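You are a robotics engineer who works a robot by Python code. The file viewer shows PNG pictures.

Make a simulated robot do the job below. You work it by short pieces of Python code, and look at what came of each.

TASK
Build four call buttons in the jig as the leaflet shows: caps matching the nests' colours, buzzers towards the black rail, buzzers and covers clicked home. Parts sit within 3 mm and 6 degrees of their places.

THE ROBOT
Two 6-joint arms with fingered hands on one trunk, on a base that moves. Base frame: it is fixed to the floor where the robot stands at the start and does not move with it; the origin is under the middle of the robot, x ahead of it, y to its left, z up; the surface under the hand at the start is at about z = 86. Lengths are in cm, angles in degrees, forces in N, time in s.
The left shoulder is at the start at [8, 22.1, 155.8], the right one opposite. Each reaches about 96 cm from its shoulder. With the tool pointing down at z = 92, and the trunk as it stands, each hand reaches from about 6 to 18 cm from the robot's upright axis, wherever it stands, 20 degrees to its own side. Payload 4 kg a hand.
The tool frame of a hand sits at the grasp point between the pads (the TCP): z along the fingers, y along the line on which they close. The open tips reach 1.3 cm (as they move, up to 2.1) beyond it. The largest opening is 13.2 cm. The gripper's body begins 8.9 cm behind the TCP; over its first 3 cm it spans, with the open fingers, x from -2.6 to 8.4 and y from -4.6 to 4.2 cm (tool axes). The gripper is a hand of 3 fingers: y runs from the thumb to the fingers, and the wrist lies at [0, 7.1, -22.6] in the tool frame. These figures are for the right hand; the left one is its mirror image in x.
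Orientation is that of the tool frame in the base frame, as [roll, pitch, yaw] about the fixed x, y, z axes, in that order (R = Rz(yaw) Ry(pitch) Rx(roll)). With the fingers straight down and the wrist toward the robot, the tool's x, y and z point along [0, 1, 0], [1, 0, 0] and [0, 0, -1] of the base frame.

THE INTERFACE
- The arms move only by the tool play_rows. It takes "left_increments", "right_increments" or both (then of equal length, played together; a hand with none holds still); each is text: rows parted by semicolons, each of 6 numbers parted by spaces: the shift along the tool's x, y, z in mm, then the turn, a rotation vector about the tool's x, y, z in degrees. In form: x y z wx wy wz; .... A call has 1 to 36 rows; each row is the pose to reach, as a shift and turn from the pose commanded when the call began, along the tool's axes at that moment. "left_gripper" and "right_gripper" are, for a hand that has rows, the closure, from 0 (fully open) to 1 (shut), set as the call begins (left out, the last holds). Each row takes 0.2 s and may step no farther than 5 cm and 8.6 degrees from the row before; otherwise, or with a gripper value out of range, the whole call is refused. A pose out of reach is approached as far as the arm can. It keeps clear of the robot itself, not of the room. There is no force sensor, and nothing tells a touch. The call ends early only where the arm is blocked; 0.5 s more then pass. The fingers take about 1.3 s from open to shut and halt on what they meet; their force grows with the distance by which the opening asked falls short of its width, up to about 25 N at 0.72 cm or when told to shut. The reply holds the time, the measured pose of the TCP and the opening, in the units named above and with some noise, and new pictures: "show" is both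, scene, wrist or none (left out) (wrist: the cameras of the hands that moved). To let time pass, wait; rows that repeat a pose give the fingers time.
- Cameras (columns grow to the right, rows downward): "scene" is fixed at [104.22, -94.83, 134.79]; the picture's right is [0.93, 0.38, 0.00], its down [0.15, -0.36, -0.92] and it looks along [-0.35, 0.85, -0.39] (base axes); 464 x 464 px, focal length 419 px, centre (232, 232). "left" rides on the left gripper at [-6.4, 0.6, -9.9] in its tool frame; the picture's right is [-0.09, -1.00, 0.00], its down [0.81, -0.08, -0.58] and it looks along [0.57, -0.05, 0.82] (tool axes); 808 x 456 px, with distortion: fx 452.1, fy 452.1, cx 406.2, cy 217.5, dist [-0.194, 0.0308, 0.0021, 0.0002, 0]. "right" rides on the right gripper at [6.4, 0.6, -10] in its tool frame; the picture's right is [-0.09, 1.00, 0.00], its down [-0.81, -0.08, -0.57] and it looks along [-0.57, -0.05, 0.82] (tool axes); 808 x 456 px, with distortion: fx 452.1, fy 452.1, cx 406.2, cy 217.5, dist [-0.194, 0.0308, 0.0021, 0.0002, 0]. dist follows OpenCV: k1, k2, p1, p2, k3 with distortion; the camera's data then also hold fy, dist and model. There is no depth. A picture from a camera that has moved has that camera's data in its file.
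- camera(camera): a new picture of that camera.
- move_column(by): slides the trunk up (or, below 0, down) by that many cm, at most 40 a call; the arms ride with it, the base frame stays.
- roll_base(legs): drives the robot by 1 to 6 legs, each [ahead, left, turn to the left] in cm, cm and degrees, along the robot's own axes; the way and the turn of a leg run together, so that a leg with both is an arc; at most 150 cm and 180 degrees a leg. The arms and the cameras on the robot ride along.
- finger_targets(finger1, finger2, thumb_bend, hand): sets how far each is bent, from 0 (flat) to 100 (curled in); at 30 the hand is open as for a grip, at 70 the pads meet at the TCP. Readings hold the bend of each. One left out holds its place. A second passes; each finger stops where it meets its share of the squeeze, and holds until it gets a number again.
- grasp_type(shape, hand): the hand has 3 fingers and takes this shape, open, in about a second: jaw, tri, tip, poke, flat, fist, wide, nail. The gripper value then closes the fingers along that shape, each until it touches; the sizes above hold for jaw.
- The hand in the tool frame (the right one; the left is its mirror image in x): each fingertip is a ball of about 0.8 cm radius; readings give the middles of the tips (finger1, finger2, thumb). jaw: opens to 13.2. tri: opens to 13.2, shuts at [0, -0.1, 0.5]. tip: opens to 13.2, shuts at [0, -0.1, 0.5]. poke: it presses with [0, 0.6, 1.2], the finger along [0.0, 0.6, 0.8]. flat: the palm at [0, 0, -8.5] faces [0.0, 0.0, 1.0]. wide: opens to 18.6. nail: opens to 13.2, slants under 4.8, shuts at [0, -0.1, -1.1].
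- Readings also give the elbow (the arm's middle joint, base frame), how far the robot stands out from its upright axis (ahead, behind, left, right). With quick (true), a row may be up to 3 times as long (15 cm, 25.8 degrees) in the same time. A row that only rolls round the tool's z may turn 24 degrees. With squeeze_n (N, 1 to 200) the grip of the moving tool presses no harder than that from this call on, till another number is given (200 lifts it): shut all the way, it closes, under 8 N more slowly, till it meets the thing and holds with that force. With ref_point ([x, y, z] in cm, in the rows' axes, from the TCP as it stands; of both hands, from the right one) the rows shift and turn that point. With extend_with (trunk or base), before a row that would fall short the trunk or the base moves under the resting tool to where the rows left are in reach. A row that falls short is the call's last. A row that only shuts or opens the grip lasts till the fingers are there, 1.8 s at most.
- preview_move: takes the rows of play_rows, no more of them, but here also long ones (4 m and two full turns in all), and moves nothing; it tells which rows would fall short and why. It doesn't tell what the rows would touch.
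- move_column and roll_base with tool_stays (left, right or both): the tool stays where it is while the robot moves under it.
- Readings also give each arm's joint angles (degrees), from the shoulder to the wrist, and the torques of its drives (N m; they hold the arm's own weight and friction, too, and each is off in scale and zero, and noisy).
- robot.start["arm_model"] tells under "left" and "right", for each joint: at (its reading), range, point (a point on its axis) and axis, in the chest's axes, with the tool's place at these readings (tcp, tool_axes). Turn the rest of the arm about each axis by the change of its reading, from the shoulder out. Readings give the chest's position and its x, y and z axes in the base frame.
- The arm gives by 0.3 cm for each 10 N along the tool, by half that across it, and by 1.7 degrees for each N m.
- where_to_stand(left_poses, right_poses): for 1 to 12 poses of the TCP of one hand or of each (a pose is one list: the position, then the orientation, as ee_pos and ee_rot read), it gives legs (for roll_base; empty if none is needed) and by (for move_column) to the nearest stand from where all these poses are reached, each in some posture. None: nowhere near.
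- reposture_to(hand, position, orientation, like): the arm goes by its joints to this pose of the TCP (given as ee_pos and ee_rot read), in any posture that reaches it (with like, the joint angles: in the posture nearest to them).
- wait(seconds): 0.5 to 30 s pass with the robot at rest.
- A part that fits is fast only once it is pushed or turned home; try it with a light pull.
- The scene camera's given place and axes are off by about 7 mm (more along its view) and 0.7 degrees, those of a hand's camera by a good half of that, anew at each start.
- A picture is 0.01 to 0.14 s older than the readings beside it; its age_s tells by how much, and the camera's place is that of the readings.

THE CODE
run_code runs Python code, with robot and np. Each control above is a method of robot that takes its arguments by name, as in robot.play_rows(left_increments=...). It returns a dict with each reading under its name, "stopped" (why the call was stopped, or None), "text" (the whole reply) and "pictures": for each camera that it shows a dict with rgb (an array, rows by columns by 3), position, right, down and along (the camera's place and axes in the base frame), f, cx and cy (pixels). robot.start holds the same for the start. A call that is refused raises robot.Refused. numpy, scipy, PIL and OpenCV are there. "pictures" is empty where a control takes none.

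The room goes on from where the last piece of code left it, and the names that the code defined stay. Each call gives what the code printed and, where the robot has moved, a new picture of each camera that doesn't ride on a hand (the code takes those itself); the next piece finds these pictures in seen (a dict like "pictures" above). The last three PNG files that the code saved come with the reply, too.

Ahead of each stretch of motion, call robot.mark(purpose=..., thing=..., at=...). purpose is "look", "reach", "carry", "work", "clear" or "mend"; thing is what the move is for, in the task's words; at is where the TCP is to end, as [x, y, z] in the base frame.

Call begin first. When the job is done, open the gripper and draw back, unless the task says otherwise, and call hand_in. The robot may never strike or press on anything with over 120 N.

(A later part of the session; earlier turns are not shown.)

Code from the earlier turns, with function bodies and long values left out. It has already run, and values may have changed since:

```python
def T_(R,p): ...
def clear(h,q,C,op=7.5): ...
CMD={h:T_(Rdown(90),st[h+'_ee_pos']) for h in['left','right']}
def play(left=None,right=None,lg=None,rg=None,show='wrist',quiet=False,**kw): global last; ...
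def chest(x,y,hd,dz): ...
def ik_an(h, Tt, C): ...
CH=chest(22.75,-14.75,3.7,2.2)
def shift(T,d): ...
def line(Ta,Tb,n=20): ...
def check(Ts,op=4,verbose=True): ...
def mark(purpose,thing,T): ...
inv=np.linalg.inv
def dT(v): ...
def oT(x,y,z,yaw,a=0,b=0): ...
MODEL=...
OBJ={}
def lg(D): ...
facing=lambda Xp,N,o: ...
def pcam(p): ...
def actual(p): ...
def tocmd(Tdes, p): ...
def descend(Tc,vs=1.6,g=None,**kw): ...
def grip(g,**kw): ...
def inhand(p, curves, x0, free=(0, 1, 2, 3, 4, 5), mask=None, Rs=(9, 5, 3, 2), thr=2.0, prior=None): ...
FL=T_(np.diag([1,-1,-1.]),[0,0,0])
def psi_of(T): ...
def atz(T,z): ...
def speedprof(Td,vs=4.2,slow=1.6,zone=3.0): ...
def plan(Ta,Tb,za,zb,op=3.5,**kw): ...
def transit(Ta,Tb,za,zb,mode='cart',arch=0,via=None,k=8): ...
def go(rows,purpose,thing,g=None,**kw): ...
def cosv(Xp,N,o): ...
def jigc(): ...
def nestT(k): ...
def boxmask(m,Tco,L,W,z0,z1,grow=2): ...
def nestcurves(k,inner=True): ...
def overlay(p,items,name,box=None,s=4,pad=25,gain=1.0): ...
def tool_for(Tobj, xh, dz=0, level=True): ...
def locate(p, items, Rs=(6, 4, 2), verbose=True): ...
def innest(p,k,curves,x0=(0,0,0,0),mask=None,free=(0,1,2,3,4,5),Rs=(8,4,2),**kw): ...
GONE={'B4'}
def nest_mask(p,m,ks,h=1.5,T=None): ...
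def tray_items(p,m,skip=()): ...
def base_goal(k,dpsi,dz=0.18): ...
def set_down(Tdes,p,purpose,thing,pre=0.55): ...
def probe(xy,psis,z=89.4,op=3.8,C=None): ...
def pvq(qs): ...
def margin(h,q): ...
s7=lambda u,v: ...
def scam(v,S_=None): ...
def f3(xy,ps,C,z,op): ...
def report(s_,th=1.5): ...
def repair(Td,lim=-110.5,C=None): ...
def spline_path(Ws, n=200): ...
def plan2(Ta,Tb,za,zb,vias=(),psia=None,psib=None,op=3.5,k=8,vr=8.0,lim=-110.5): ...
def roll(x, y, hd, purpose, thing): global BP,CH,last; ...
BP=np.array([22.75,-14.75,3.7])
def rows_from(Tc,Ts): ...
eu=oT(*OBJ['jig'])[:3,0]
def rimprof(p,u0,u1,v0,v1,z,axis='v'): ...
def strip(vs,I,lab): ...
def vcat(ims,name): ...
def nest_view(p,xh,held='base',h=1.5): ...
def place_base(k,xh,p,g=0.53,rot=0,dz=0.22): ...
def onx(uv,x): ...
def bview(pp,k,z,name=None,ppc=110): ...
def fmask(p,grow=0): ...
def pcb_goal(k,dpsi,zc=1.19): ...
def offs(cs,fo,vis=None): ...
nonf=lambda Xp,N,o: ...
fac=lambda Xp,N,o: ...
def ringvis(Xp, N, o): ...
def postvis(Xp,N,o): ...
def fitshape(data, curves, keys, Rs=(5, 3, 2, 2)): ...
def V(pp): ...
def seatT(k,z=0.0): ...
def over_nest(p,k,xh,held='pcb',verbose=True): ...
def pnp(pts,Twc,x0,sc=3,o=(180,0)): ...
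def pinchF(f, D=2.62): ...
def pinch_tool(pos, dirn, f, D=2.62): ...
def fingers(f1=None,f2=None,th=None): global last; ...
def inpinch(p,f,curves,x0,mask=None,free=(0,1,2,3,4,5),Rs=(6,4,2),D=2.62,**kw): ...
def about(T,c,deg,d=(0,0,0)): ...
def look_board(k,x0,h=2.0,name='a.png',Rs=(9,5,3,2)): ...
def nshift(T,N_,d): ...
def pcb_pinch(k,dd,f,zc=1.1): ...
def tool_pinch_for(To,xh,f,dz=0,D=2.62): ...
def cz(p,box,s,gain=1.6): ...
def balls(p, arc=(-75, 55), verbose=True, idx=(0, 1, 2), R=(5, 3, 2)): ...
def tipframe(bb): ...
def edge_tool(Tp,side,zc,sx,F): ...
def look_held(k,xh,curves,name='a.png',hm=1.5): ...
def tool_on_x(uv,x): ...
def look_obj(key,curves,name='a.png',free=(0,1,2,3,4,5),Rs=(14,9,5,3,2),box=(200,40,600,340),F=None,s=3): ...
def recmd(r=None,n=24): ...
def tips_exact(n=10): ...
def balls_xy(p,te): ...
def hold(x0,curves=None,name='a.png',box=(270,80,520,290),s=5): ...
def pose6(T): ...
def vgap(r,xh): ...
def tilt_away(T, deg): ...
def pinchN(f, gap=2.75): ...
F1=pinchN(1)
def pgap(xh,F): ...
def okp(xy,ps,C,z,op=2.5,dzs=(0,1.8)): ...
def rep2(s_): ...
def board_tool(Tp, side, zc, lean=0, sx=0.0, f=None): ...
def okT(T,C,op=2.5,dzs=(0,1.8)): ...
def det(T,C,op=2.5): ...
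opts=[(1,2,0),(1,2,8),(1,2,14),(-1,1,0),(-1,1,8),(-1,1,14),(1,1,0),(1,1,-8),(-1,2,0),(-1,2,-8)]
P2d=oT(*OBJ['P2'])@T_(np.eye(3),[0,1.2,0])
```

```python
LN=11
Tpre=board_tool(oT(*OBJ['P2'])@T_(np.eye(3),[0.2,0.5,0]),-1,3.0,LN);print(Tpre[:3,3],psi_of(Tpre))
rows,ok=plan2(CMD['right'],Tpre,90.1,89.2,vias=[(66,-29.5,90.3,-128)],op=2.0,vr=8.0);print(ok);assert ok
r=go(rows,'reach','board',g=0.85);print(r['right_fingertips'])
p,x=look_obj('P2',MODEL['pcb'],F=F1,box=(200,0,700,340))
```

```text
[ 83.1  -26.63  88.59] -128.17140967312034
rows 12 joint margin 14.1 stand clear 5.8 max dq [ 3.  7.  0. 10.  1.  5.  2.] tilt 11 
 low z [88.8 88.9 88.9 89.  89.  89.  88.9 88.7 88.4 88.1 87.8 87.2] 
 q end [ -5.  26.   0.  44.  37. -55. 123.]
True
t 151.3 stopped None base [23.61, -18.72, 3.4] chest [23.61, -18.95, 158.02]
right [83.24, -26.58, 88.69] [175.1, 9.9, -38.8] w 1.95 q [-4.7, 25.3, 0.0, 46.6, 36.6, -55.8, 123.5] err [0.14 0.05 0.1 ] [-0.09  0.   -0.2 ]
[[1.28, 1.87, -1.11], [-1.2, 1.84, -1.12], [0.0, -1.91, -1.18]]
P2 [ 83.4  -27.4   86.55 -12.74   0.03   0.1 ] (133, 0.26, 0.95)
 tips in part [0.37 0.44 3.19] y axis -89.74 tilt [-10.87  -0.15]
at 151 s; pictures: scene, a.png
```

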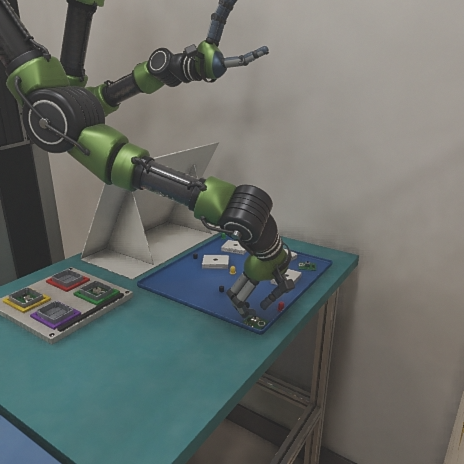

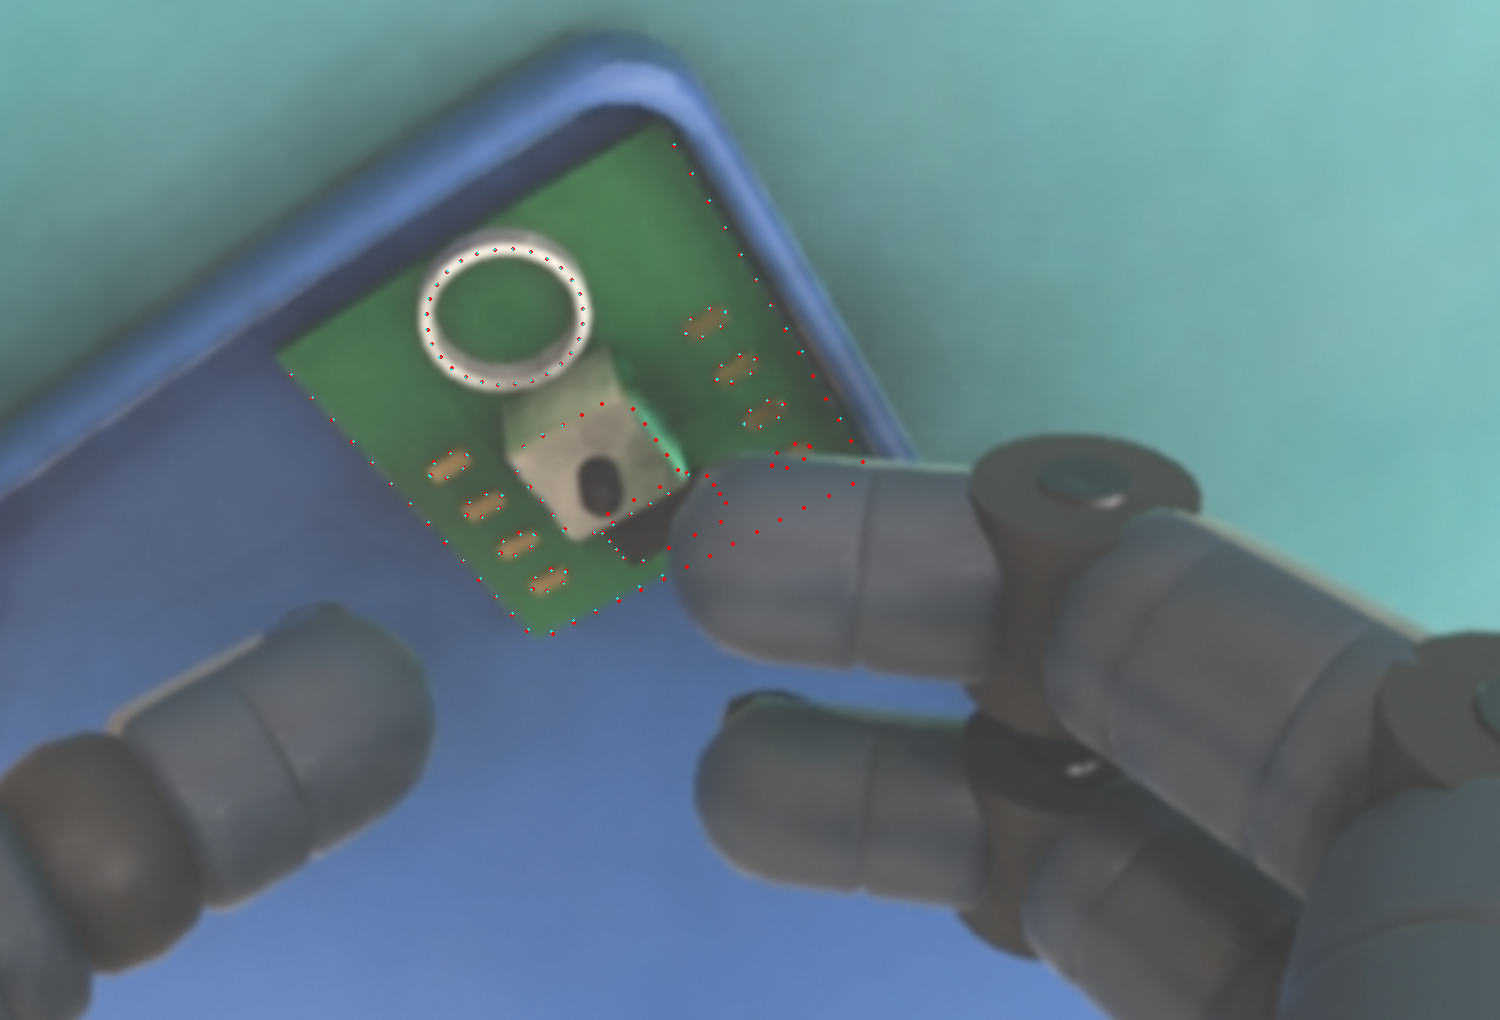

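```python
OBJ['P2']=x.copy();OBJ['P2'][4:]=0;B=oT(*OBJ['P2'])
W=lambda dx,dy,z:tocmd(board_tool(B@T_(np.eye(3),[dx,dy,0]),-1,z,LN),p)
rows=[W(.28,.42,2.4),W(.28,.42,1.7),W(.28,.5,1.5),W(.28,1.0,1.5),W(.28,1.7,1.5),W(.28,2.25,1.5),W(.28,2.4,1.5),W(.1,1.9,1.5),W(0,1.6,1.5)]
check(rows,2)
r=go(rows,'reach','board')
OBJ['P2']=pose6(B@T_(np.eye(3),[0,1.6,0]));p,x=look_obj('P2',MODEL['pcb'],F=F1,box=(200,0,700,340))
```

```text
rows 9 joint margin 10.4 stand clear 14.8 max dq [1. 1. 0. 3. 1. 2. 2.] tilt 11 
 low z [86.4 85.7 85.5 85.5 85.5 85.5 85.5 85.5 85.5] 
 q end [ -6.  29.   0.  36.  39. -50. 120.]
t 154.1 stopped None base [23.61, -18.72, 3.4] chest [23.61, -18.95, 158.02]
right [82.97, -25.43, 86.9] [175.1, 9.8, -39.4] w 1.95 q [-6.1, 27.7, 0.0, 39.0, 38.6, -50.7, 121.3] err [-0.03 -0.02  0.  ] [-0.11  0.07  0.16]
P2 [ 83.56 -26.22  86.59 -22.19  -0.42   0.18] (114, 0.29, 0.85)
 tips in part [-0.09  0.33  1.24] y axis -80.86 tilt [-10.64  -1.41]
at 154 s; pictures: scene, a.png
```

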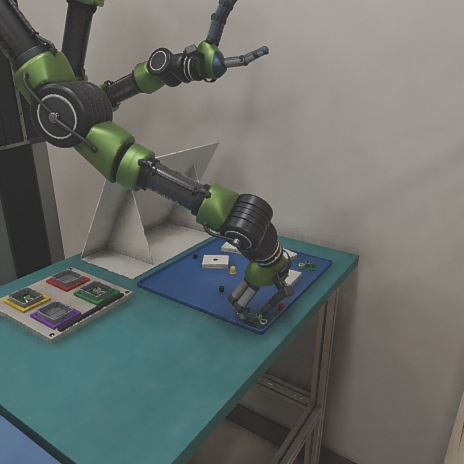

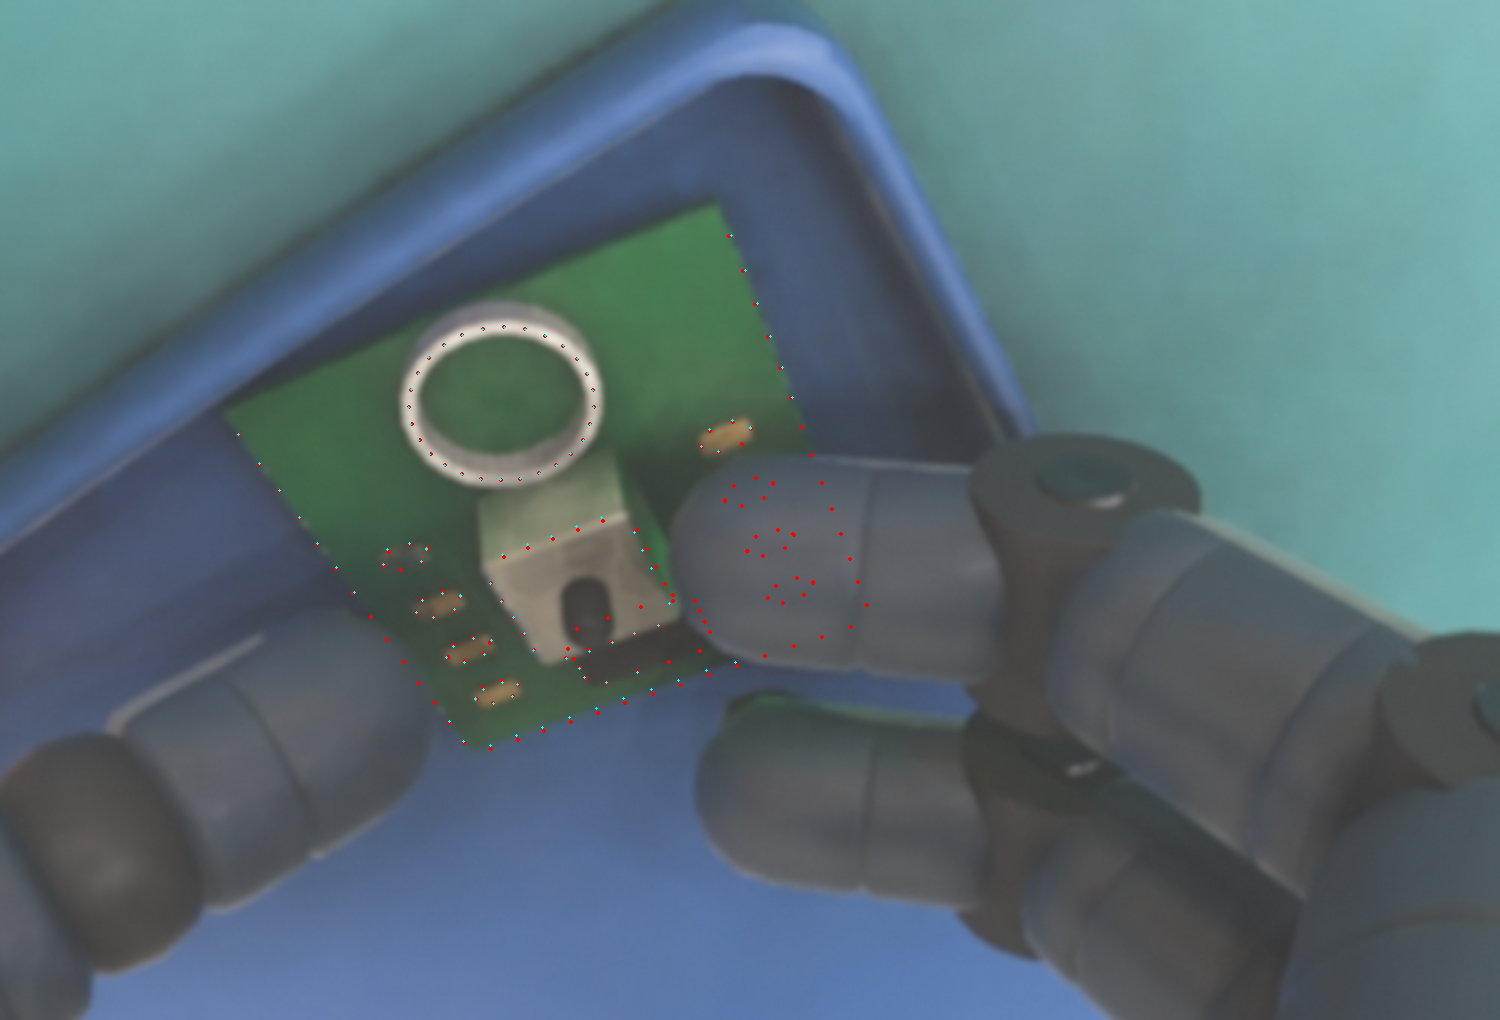

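```python
OBJ['P2']=x.copy();OBJ['P2'][4:]=0;B=oT(*OBJ['P2'])
W=lambda dx,dy,z:tocmd(board_tool(B@T_(np.eye(3),[dx,dy,0]),-1,z,LN),p)
Tc=W(0.05,0,1.02);rows=[atz(T,z) for T,z in zip(line(CMD['right'],Tc,3)[1:],[CMD['right'][2,3]]*2)]+[Tc]
r=go(rows,'reach','board',g=0.886)
p,xh=hold(pose6(FL@inv(Tc)@B));pgap(xh,F1)
```

```text
t 155.1 stopped None base [23.61, -18.72, 3.4] chest [23.59, -18.94, 158.02]
right [83.05, -25.75, 86.8] [175.5, 9.7, -48.2] w 1.56 q [-6.0, 24.8, 0.0, 43.6, 35.7, -46.9, 130.9] err [-0.01 -0.08  0.12] [ 0.15  0.21 -0.15]
in hand [  0.9    0.1   -0.    24.55  -0.88 -11.24] (84, 0.24, 0.85)
pinch in part [-0.1   0.07  1.16] axis -88.8 tilt [-11.16   0.88]
at 155 s; pictures: scene, a.png
```

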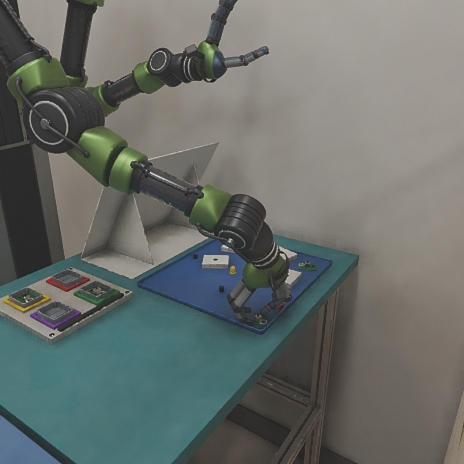

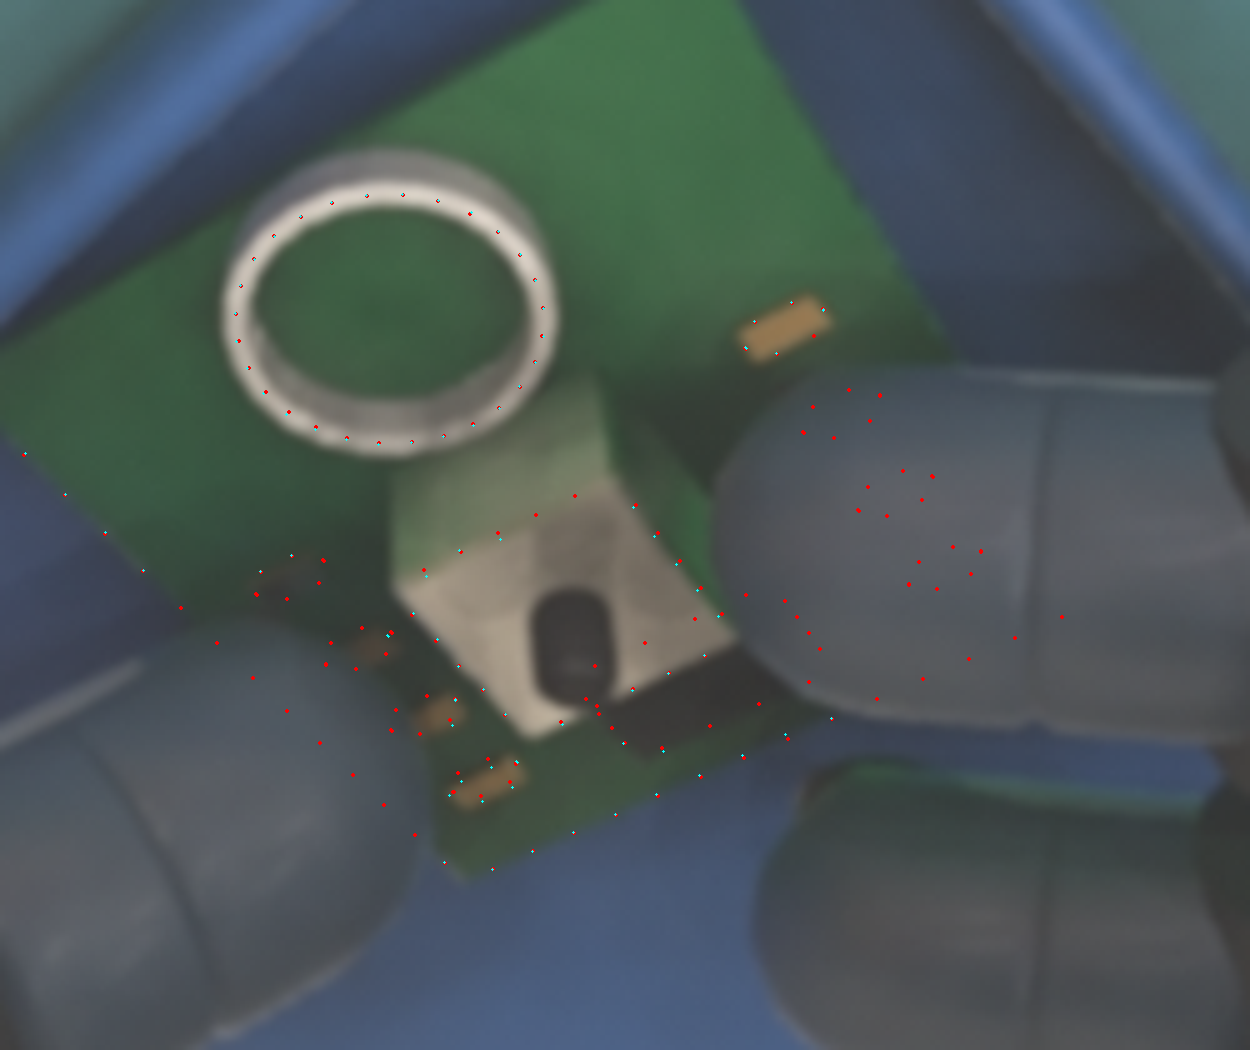

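```python
T0=shift(CMD['right'],[0,0,-0.1]);mark('reach','board',T0)
r=play(right=[T0]*4,rg=0.99,show=None,squeeze_n=2.5);print(r['right_fingertips'])
p,xh=hold(xh);pgap(xh,F1);xh0=xh.copy()
rows=[shift(T0,d) for d in([-.05,0,0.5],[-.2,0.03,1.1],[-.4,0.06,1.6])]
r=go(rows,'carry','board');print(r['right_fingertips'])
p,xh=hold(xh,name='b.png');print(xh-xh0);pgap(xh,F1)
```

```text
t 156.4 stopped None base [23.61, -18.72, 3.4] chest [23.57, -18.94, 158.02]
right [83.14, -25.52, 86.6] [175.5, 9.7, -48.1] w 0.57 q [-6.1, 25.1, 0.0, 42.9, 36.0, -46.4, 130.6] err [0.08 0.15 0.02] [ 0.13  0.22 -0.25]
[[1.2, 1.37, -1.08], [-1.22, 0.79, -1.17], [0.05, -1.06, -1.28]]
in hand [  0.86   0.04   0.1   25.11  -1.28 -11.12] (51, 0.19, 0.92)
pinch in part [-0.07  0.1   1.06] axis -89.4 tilt [-11.05   1.28]
t 157.5 stopped None base [23.61, -18.72, 3.4] chest [23.58, -18.95, 158.02]
right [82.71, -25.6, 88.23] [175.4, 9.8, -48.1] w 0.56 q [-6.2, 22.4, 0.0, 50.1, 33.6, -50.1, 134.2] err [0.05 0.01 0.05] [ 0.03  0.12 -0.26]
[[1.2, 1.37, -1.08], [-1.22, 0.79, -1.17], [0.12, -1.11, -1.13]]
in hand [  0.87   0.05   0.07  25.66  -2.13 -11.15] (55, 0.21, 0.93)
[ 0.02  0.01 -0.02  0.55 -0.84 -0.03]
pinch in part [-0.08  0.09  1.09] axis -90.0 tilt [-11.07   2.11]
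at 157 s; pictures: scene, a.png, b.png
```

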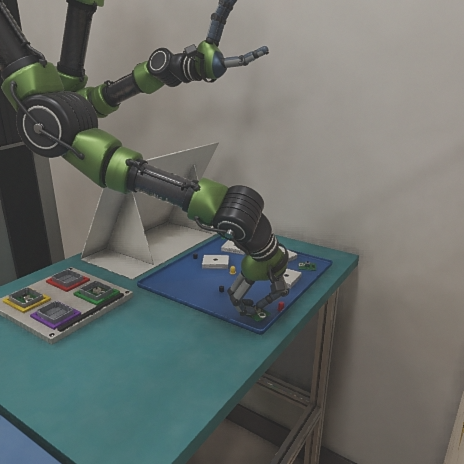

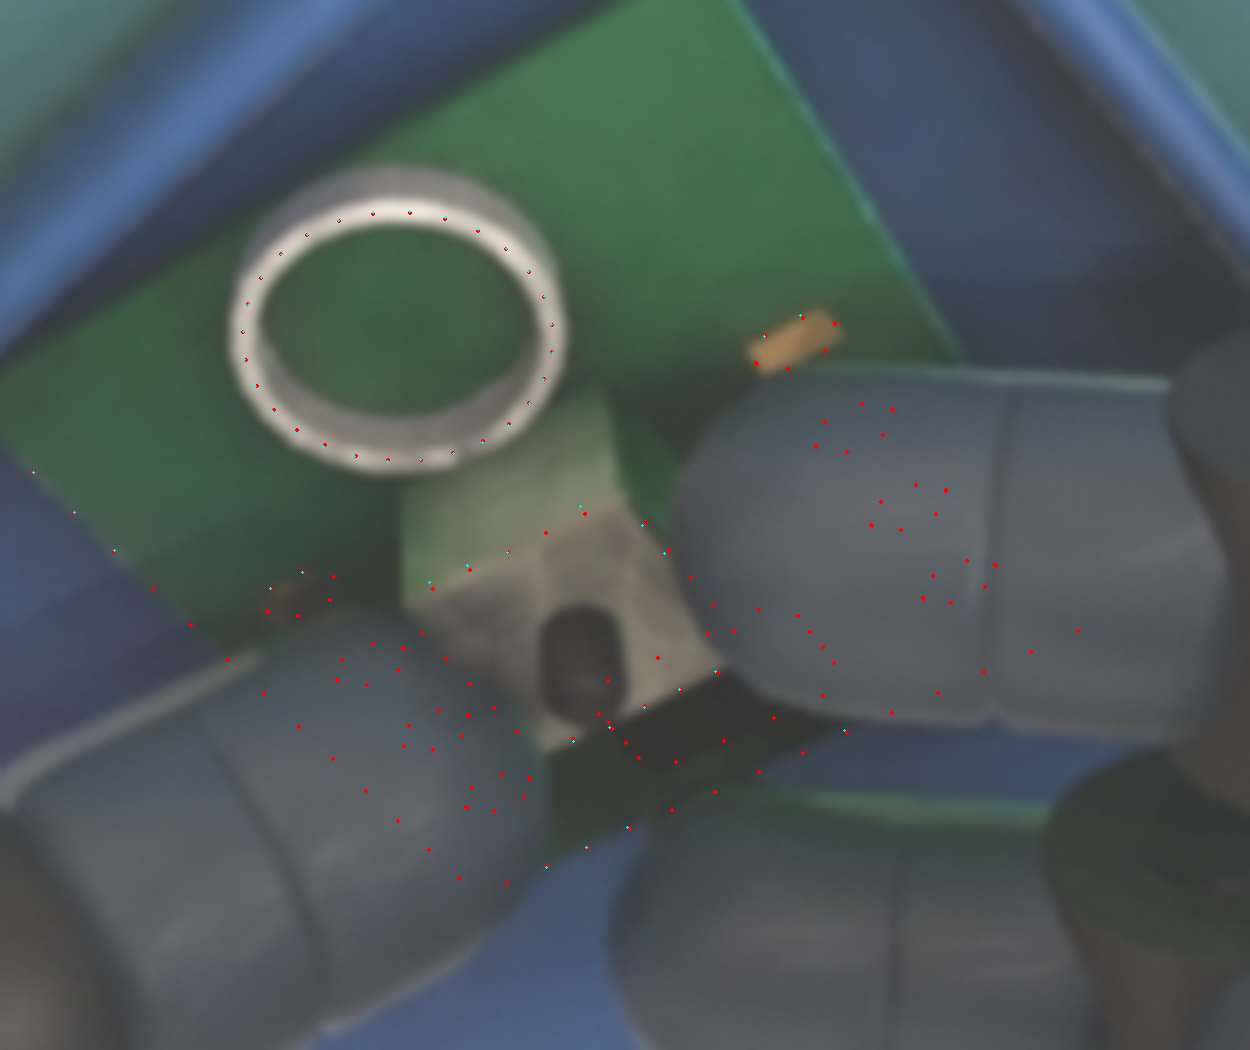

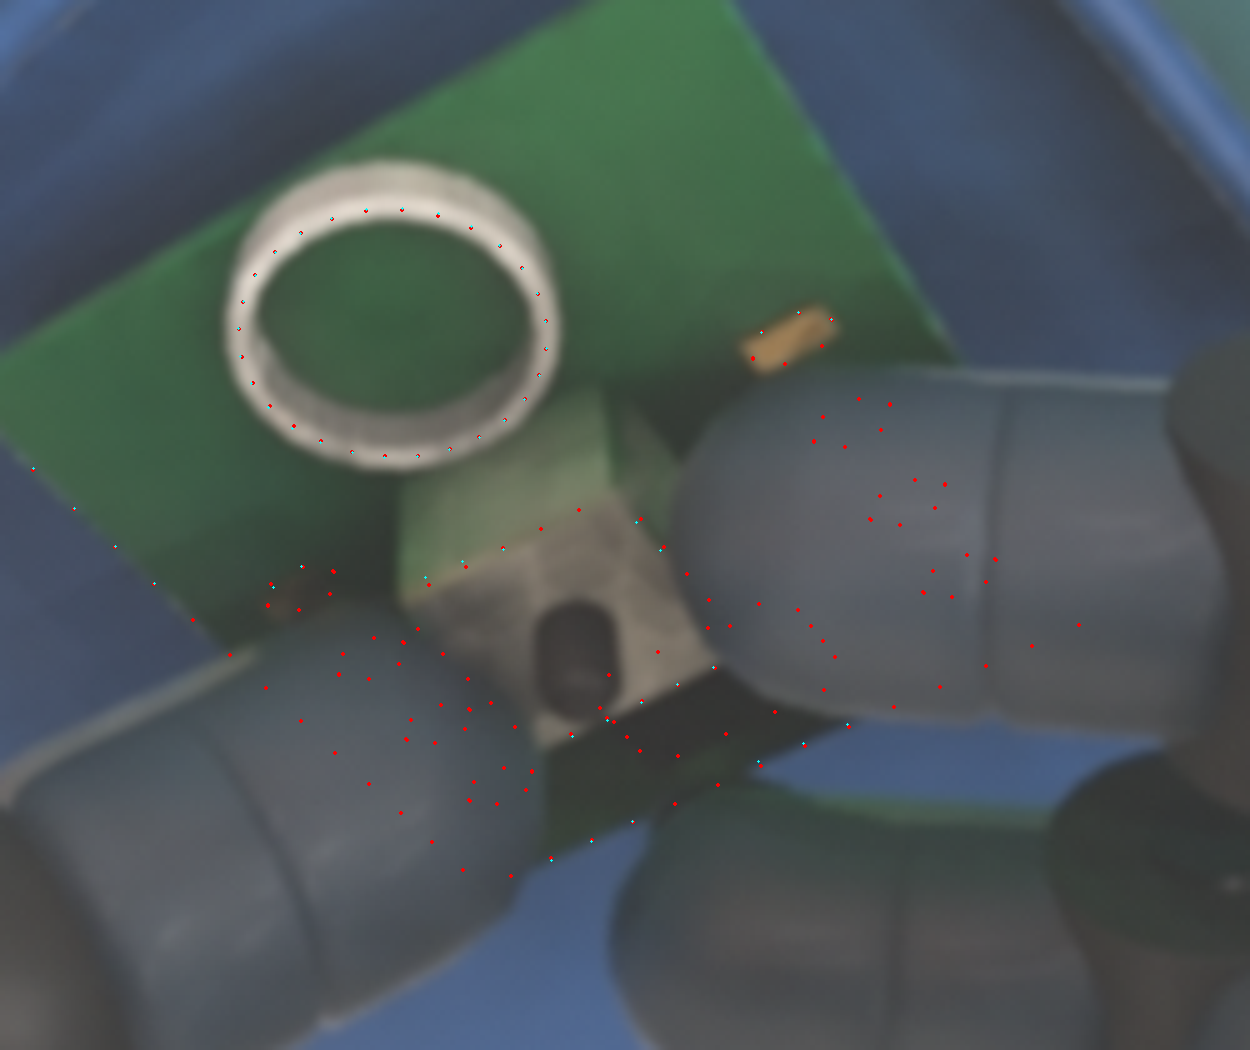

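```python
GONE.add('P2')
Tb=tool_for(nestT('red')@oT(-0.06,0.04,1.42+0.25,0),xh,level=False);print(Tb[:3,3],psi_of(Tb))
rows,ok=plan2(CMD['right'],Tb,88.5,90.2,vias=[(68,-27.5,89.7,-135),(52,-29.3,90.4,-131)],op=2.0,vr=8.0);print(ok);assert ok
print([round(ik_an('right',T,CH)[6]) for T in rows],[round(T[2,3],1) for T in rows])
r=go(rows,'carry','board');print(r['right_fingertips'])
pG,xh3,xs=look_held('red',xh,MODEL['pcb']);pgap(xh3,F1)
```

```text
[ 37.68 -28.68  89.32] -127.47272438611057
rows 14 joint margin 16.6 stand clear 4.2 max dq [10.  7.  0. 10.  4.  6. 10.] tilt 11 
 low z [87.2 87.4 87.8 88.1 88.3 88.6 88.8 89.  89.  89.  88.9 88.9 88.6 87.9] 
 q end [-38. -44.   0. 111.  27. -35. 155.]
True
[135, 137, 138, 139, 139, 138, 137, 136, 135, 135, 137, 143, 153, 155] [np.float64(88.5), np.float64(88.8), np.float64(89.1), np.float64(89.4), np.float64(89.7), np.float64(89.9), np.float64(90.2), np.float64(90.3), np.float64(90.4), np.float64(90.4), np.float64(90.4), np.float64(90.3), np.float64(90.0), np.float64(89.3)]
t 160.8 stopped None base [23.62, -18.72, 3.4] chest [23.29, -18.84, 158.17]
right [37.76, -28.92, 89.52] [177.0, 11.1, -37.8] w 0.52 q [-36.7, -44.6, 0.0, 111.9, 28.3, -35.3, 153.2] err [ 0.08 -0.24  0.2 ] [-0.1  -0.12 -0.24]
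[[1.2, 1.37, -1.08], [-1.22, 0.79, -1.17], [0.12, -1.11, -1.13]]
in hand [  0.84   0.06   0.02  25.82  -1.61 -10.56] (51, 0.17, 0.92)
located [ 37.72 -28.99  89.57] psi -127.24 tilt [-10.6    4.34] vs meas [ 0.02  0.09  0.03 -0.05 -0.01  0.05] vs cmd [ 0.04 -0.31  0.25] 34 med 0.10
held part in nest [ 0.01 -0.22  1.87] yaw 0.34 tilt [ 0.78 -0.49]
shell [-0.07  0.04  0.07 -0.45  0.    0.  ] (40, 0.26, 0.9)
pinch in part [-0.06  0.07  1.14] axis -90.1 tilt [-10.5   1.6]
at 161 s; pictures: scene, a.png
```

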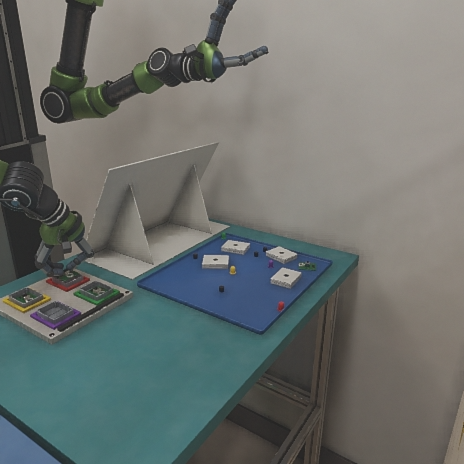

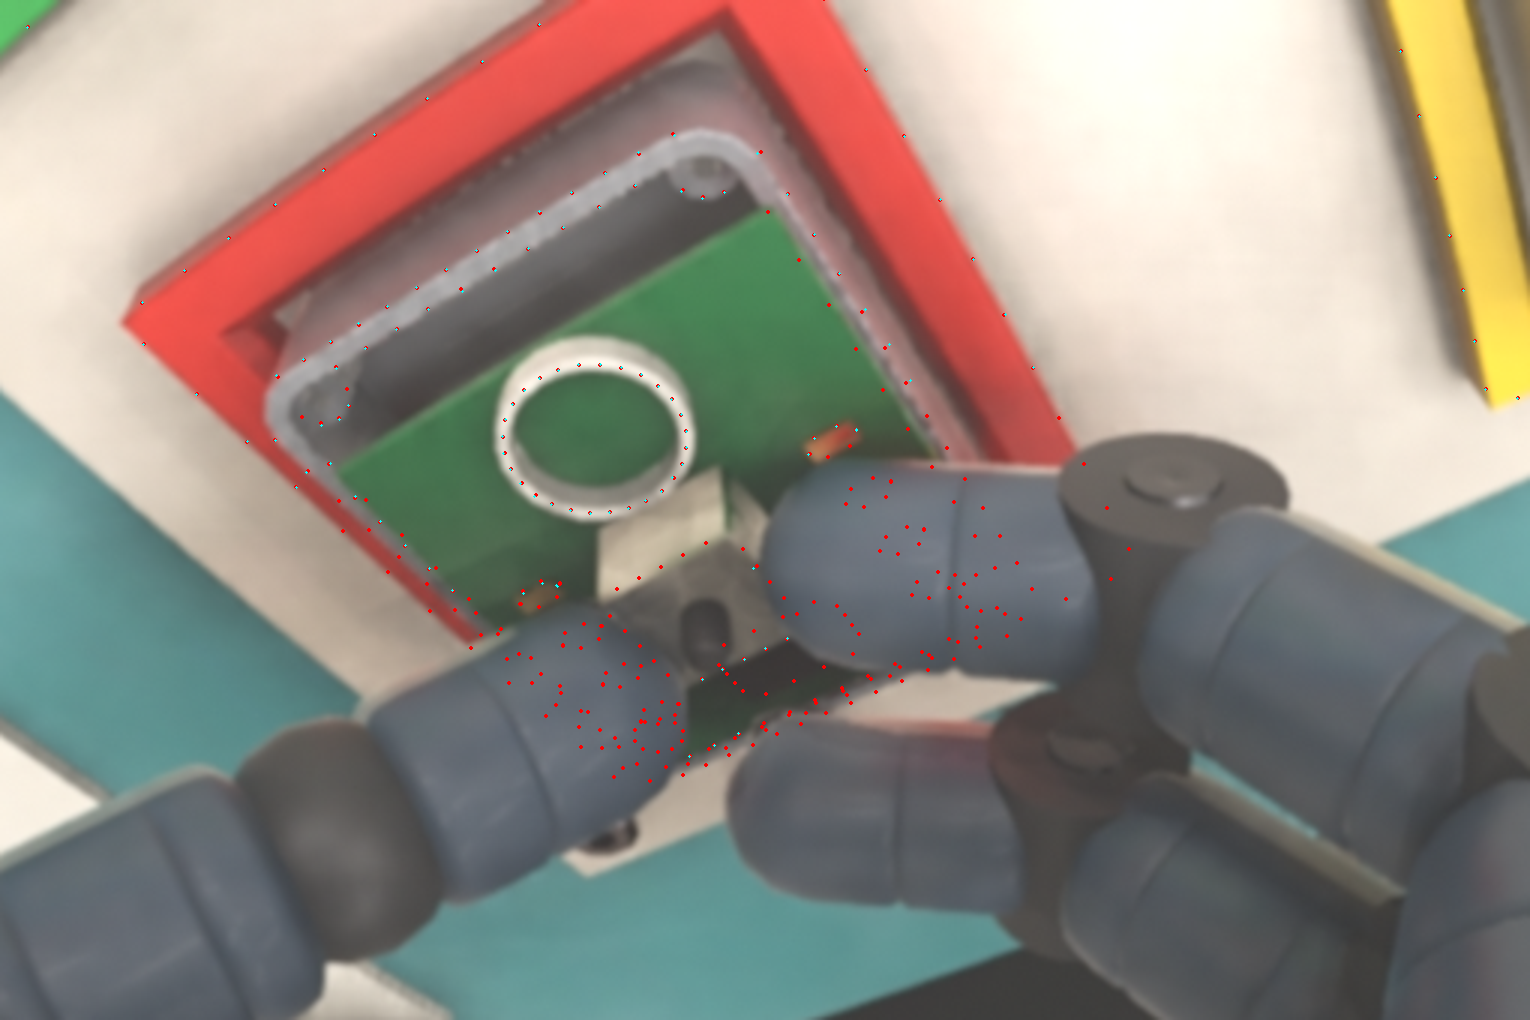

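```python
xh=xh3.copy()
Tc=tocmd(tool_for(nestT('red')@oT(-0.07,0.04,1.5,-0.4),xh,level=False),pG)
r=go([atz(Tc,Tc[2,3]+.2),Tc],'carry','board')
pG,xh3,xs=look_held('red',xh,MODEL['pcb'])
```

```text
t 162.5 stopped None base [23.61, -18.72, 3.4] chest [23.28, -18.88, 158.17]
right [37.57, -28.47, 89.12] [176.9, 10.1, -38.9] w 0.52 q [-44.4, -44.1, 0.0, 111.0, 19.2, -31.4, 166.9] err [-0.09 -0.07  0.18] [-0.04 -0.06  0.11]
in hand [  0.84   0.06   0.01  25.9   -1.57 -10.4 ] (48, 0.22, 0.96)
located [ 37.61 -28.6   89.06] psi -128.29 tilt [-9.71  3.86] vs meas [ 0.03  0.03  0.02 -0.02  0.   -0.02] vs cmd [-0.05 -0.2   0.12] 33 med 0.05
held part in nest [-0.19  0.12  1.37] yaw -0.58 tilt [-0.02 -0.07]
shell [-0.07  0.04  0.07 -0.51  0.    0.  ] (43, 0.23, 0.98)
at 162 s; pictures: scene, a.png
```

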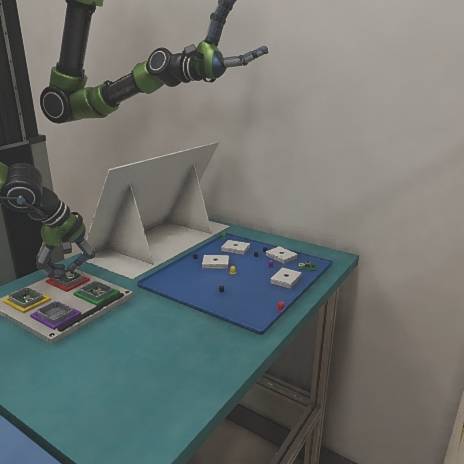

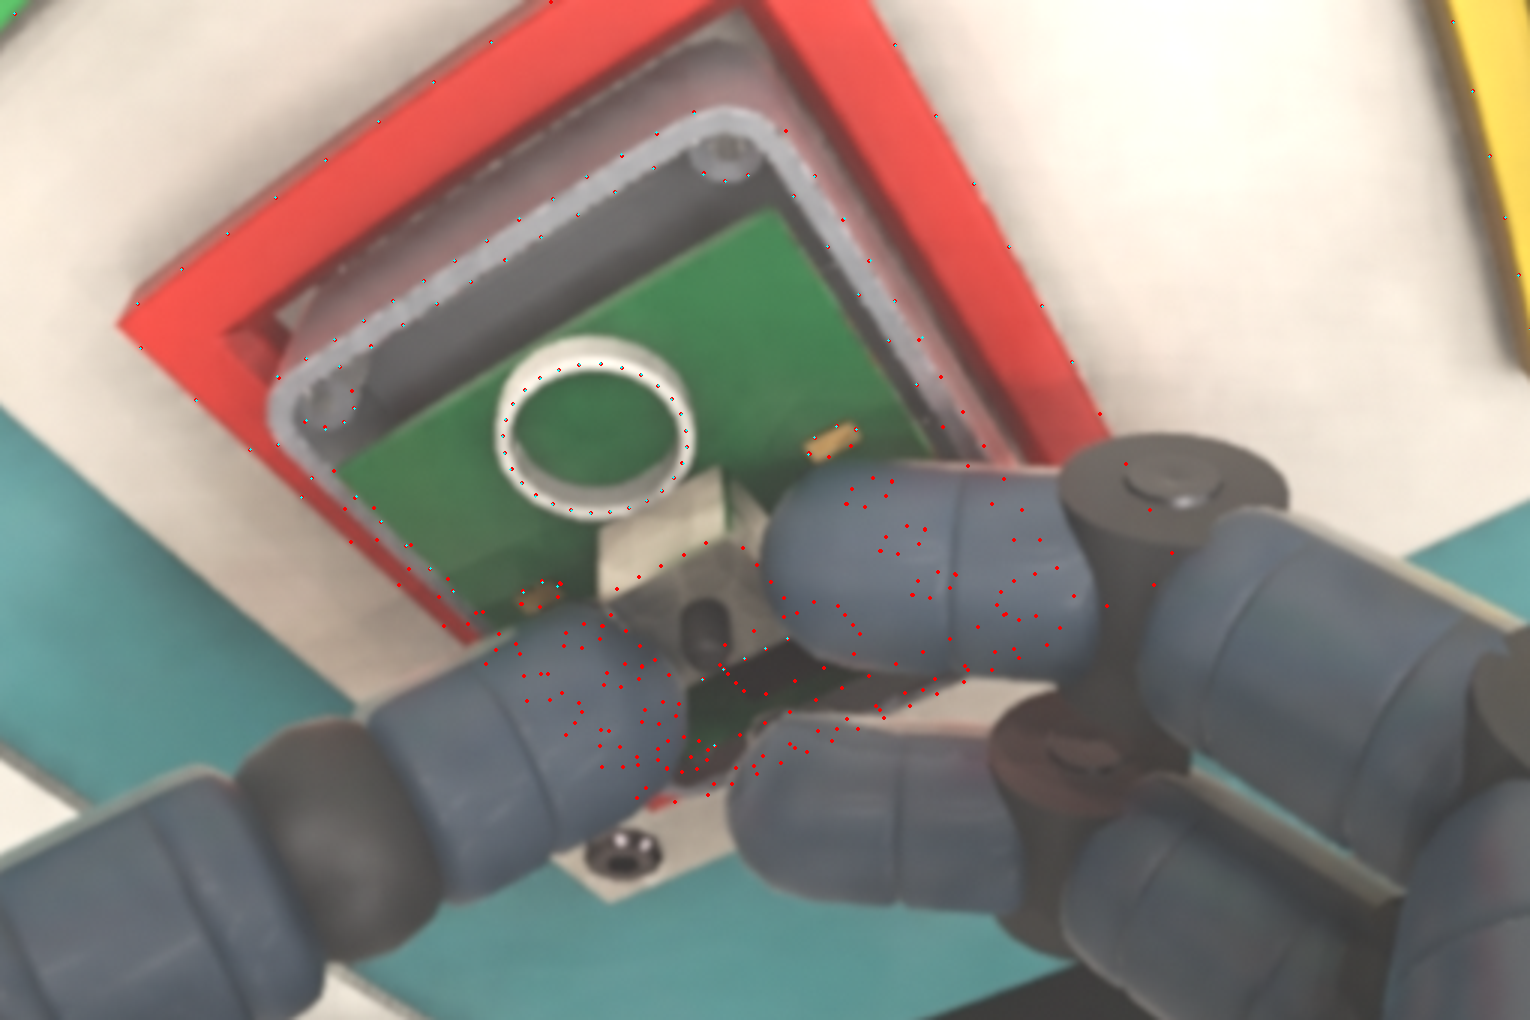

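```python
xh=xh3.copy()
Tc=tocmd(tool_for(nestT('red')@oT(-0.09,0.06,1.02,-0.5),xh,level=False),pG)
r=go([atz(Tc,CMD['right'][2,3]-.08),Tc],'carry','board')
pG,xh3,xs=look_held('red',xh,MODEL['pcb'])
```

```text
t 163.3 stopped None base [23.61, -18.72, 3.4] chest [23.3, -18.88, 158.17]
right [37.91, -28.41, 88.59] [176.9, 10.1, -38.9] w 0.52 q [-43.0, -43.6, 0.0, 110.0, 20.8, -31.4, 164.4] err [0.17 0.07 0.  ] [ 0.05 -0.08  0.18]
in hand [  0.84   0.06   0.02  26.16  -1.52 -10.05] (51, 0.24, 0.96)
located [ 37.87 -28.58  88.59] psi -128.28 tilt [-9.73  3.81] vs meas [ 0.02  0.1   0.01 -0.02  0.    0.01] vs cmd [ 0.12 -0.1   0.01] 34 med 0.05
held part in nest [0.06 0.2  0.91] yaw -0.31 tilt [ 0.33 -0.12]
shell [ 0.03  0.07  0.07 -0.33  0.    0.  ] (37, 0.23, 0.95)
at 163 s; pictures: scene, a.png
```

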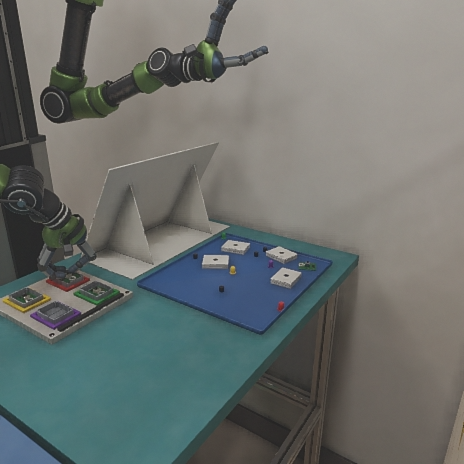

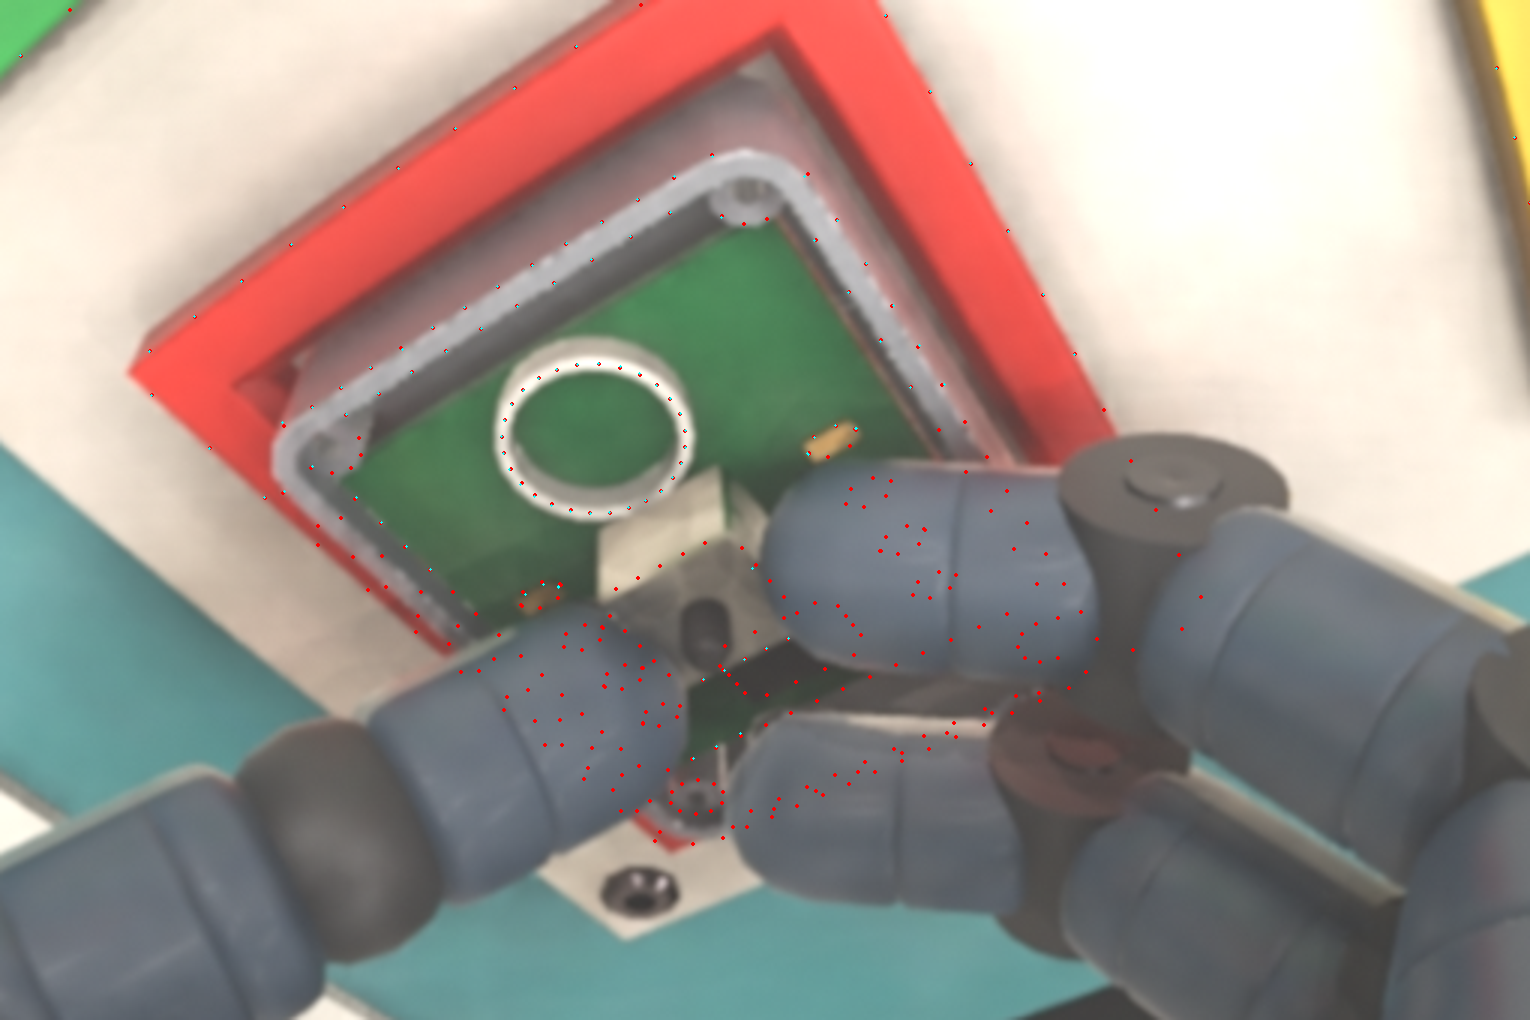

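```python
T0=nshift(CMD['right'],nestT('red'),[0,-0.06,0.03])
rows=[T0,shift(T0,[0,0,0.05]),shift(T0,[0,0,0.35]),shift(T0,[0,0,1.0]),shift(T0,[0,0,1.6])]
r=go(rows,'clear','board',g=0.87,squeeze_n=12);print(r['right_fingertips'])
pH,xg=look_board('red',[(0.05,0.1,0.22,0),(0.3,0.05,0.25,0),(-0.2,0.05,0.25,0),(0,0.05,0.7,0,15,0)],h=1.6)
xs,it2,q2=innest(pH,'red',MODEL['base2'],x0=(0,0,0.07,0),mask=fmask(pH),free=(0,1,3),Rs=(5,3,2));print('shell',xs,q2)
```

```text
t 165.6 stopped None base [23.61, -18.72, 3.4] chest [23.3, -18.89, 158.17]
right [37.86, -28.61, 90.3] [176.9, 10.0, -38.7] w 1.64 q [-43.5, -44.9, 0.0, 113.4, 19.2, -33.2, 166.4] err [ 0.13 -0.07  0.08] [ 0.01  0.03 -0.01]
[[1.26, 1.67, -0.99], [-1.22, 1.61, -1.03], [0.02, -1.75, -1.12]]
located [ 37.75 -28.62  90.23] psi -128.12 tilt [-9.67  3.9 ] vs meas [ 0.02 -0.01  0.04  0.06 -0.03 -0.09] vs cmd [ 0.02 -0.08  0.01] 42 med 0.17
board [-0.12  0.1   0.18 -1.58 -0.05  0.09] (137, 0.2, 1.0)
shell [ 0.03  0.04  0.07 -0.36  0.    0.  ] (94, 0.35, 0.85)
at 166 s; pictures: scene, a.png
```

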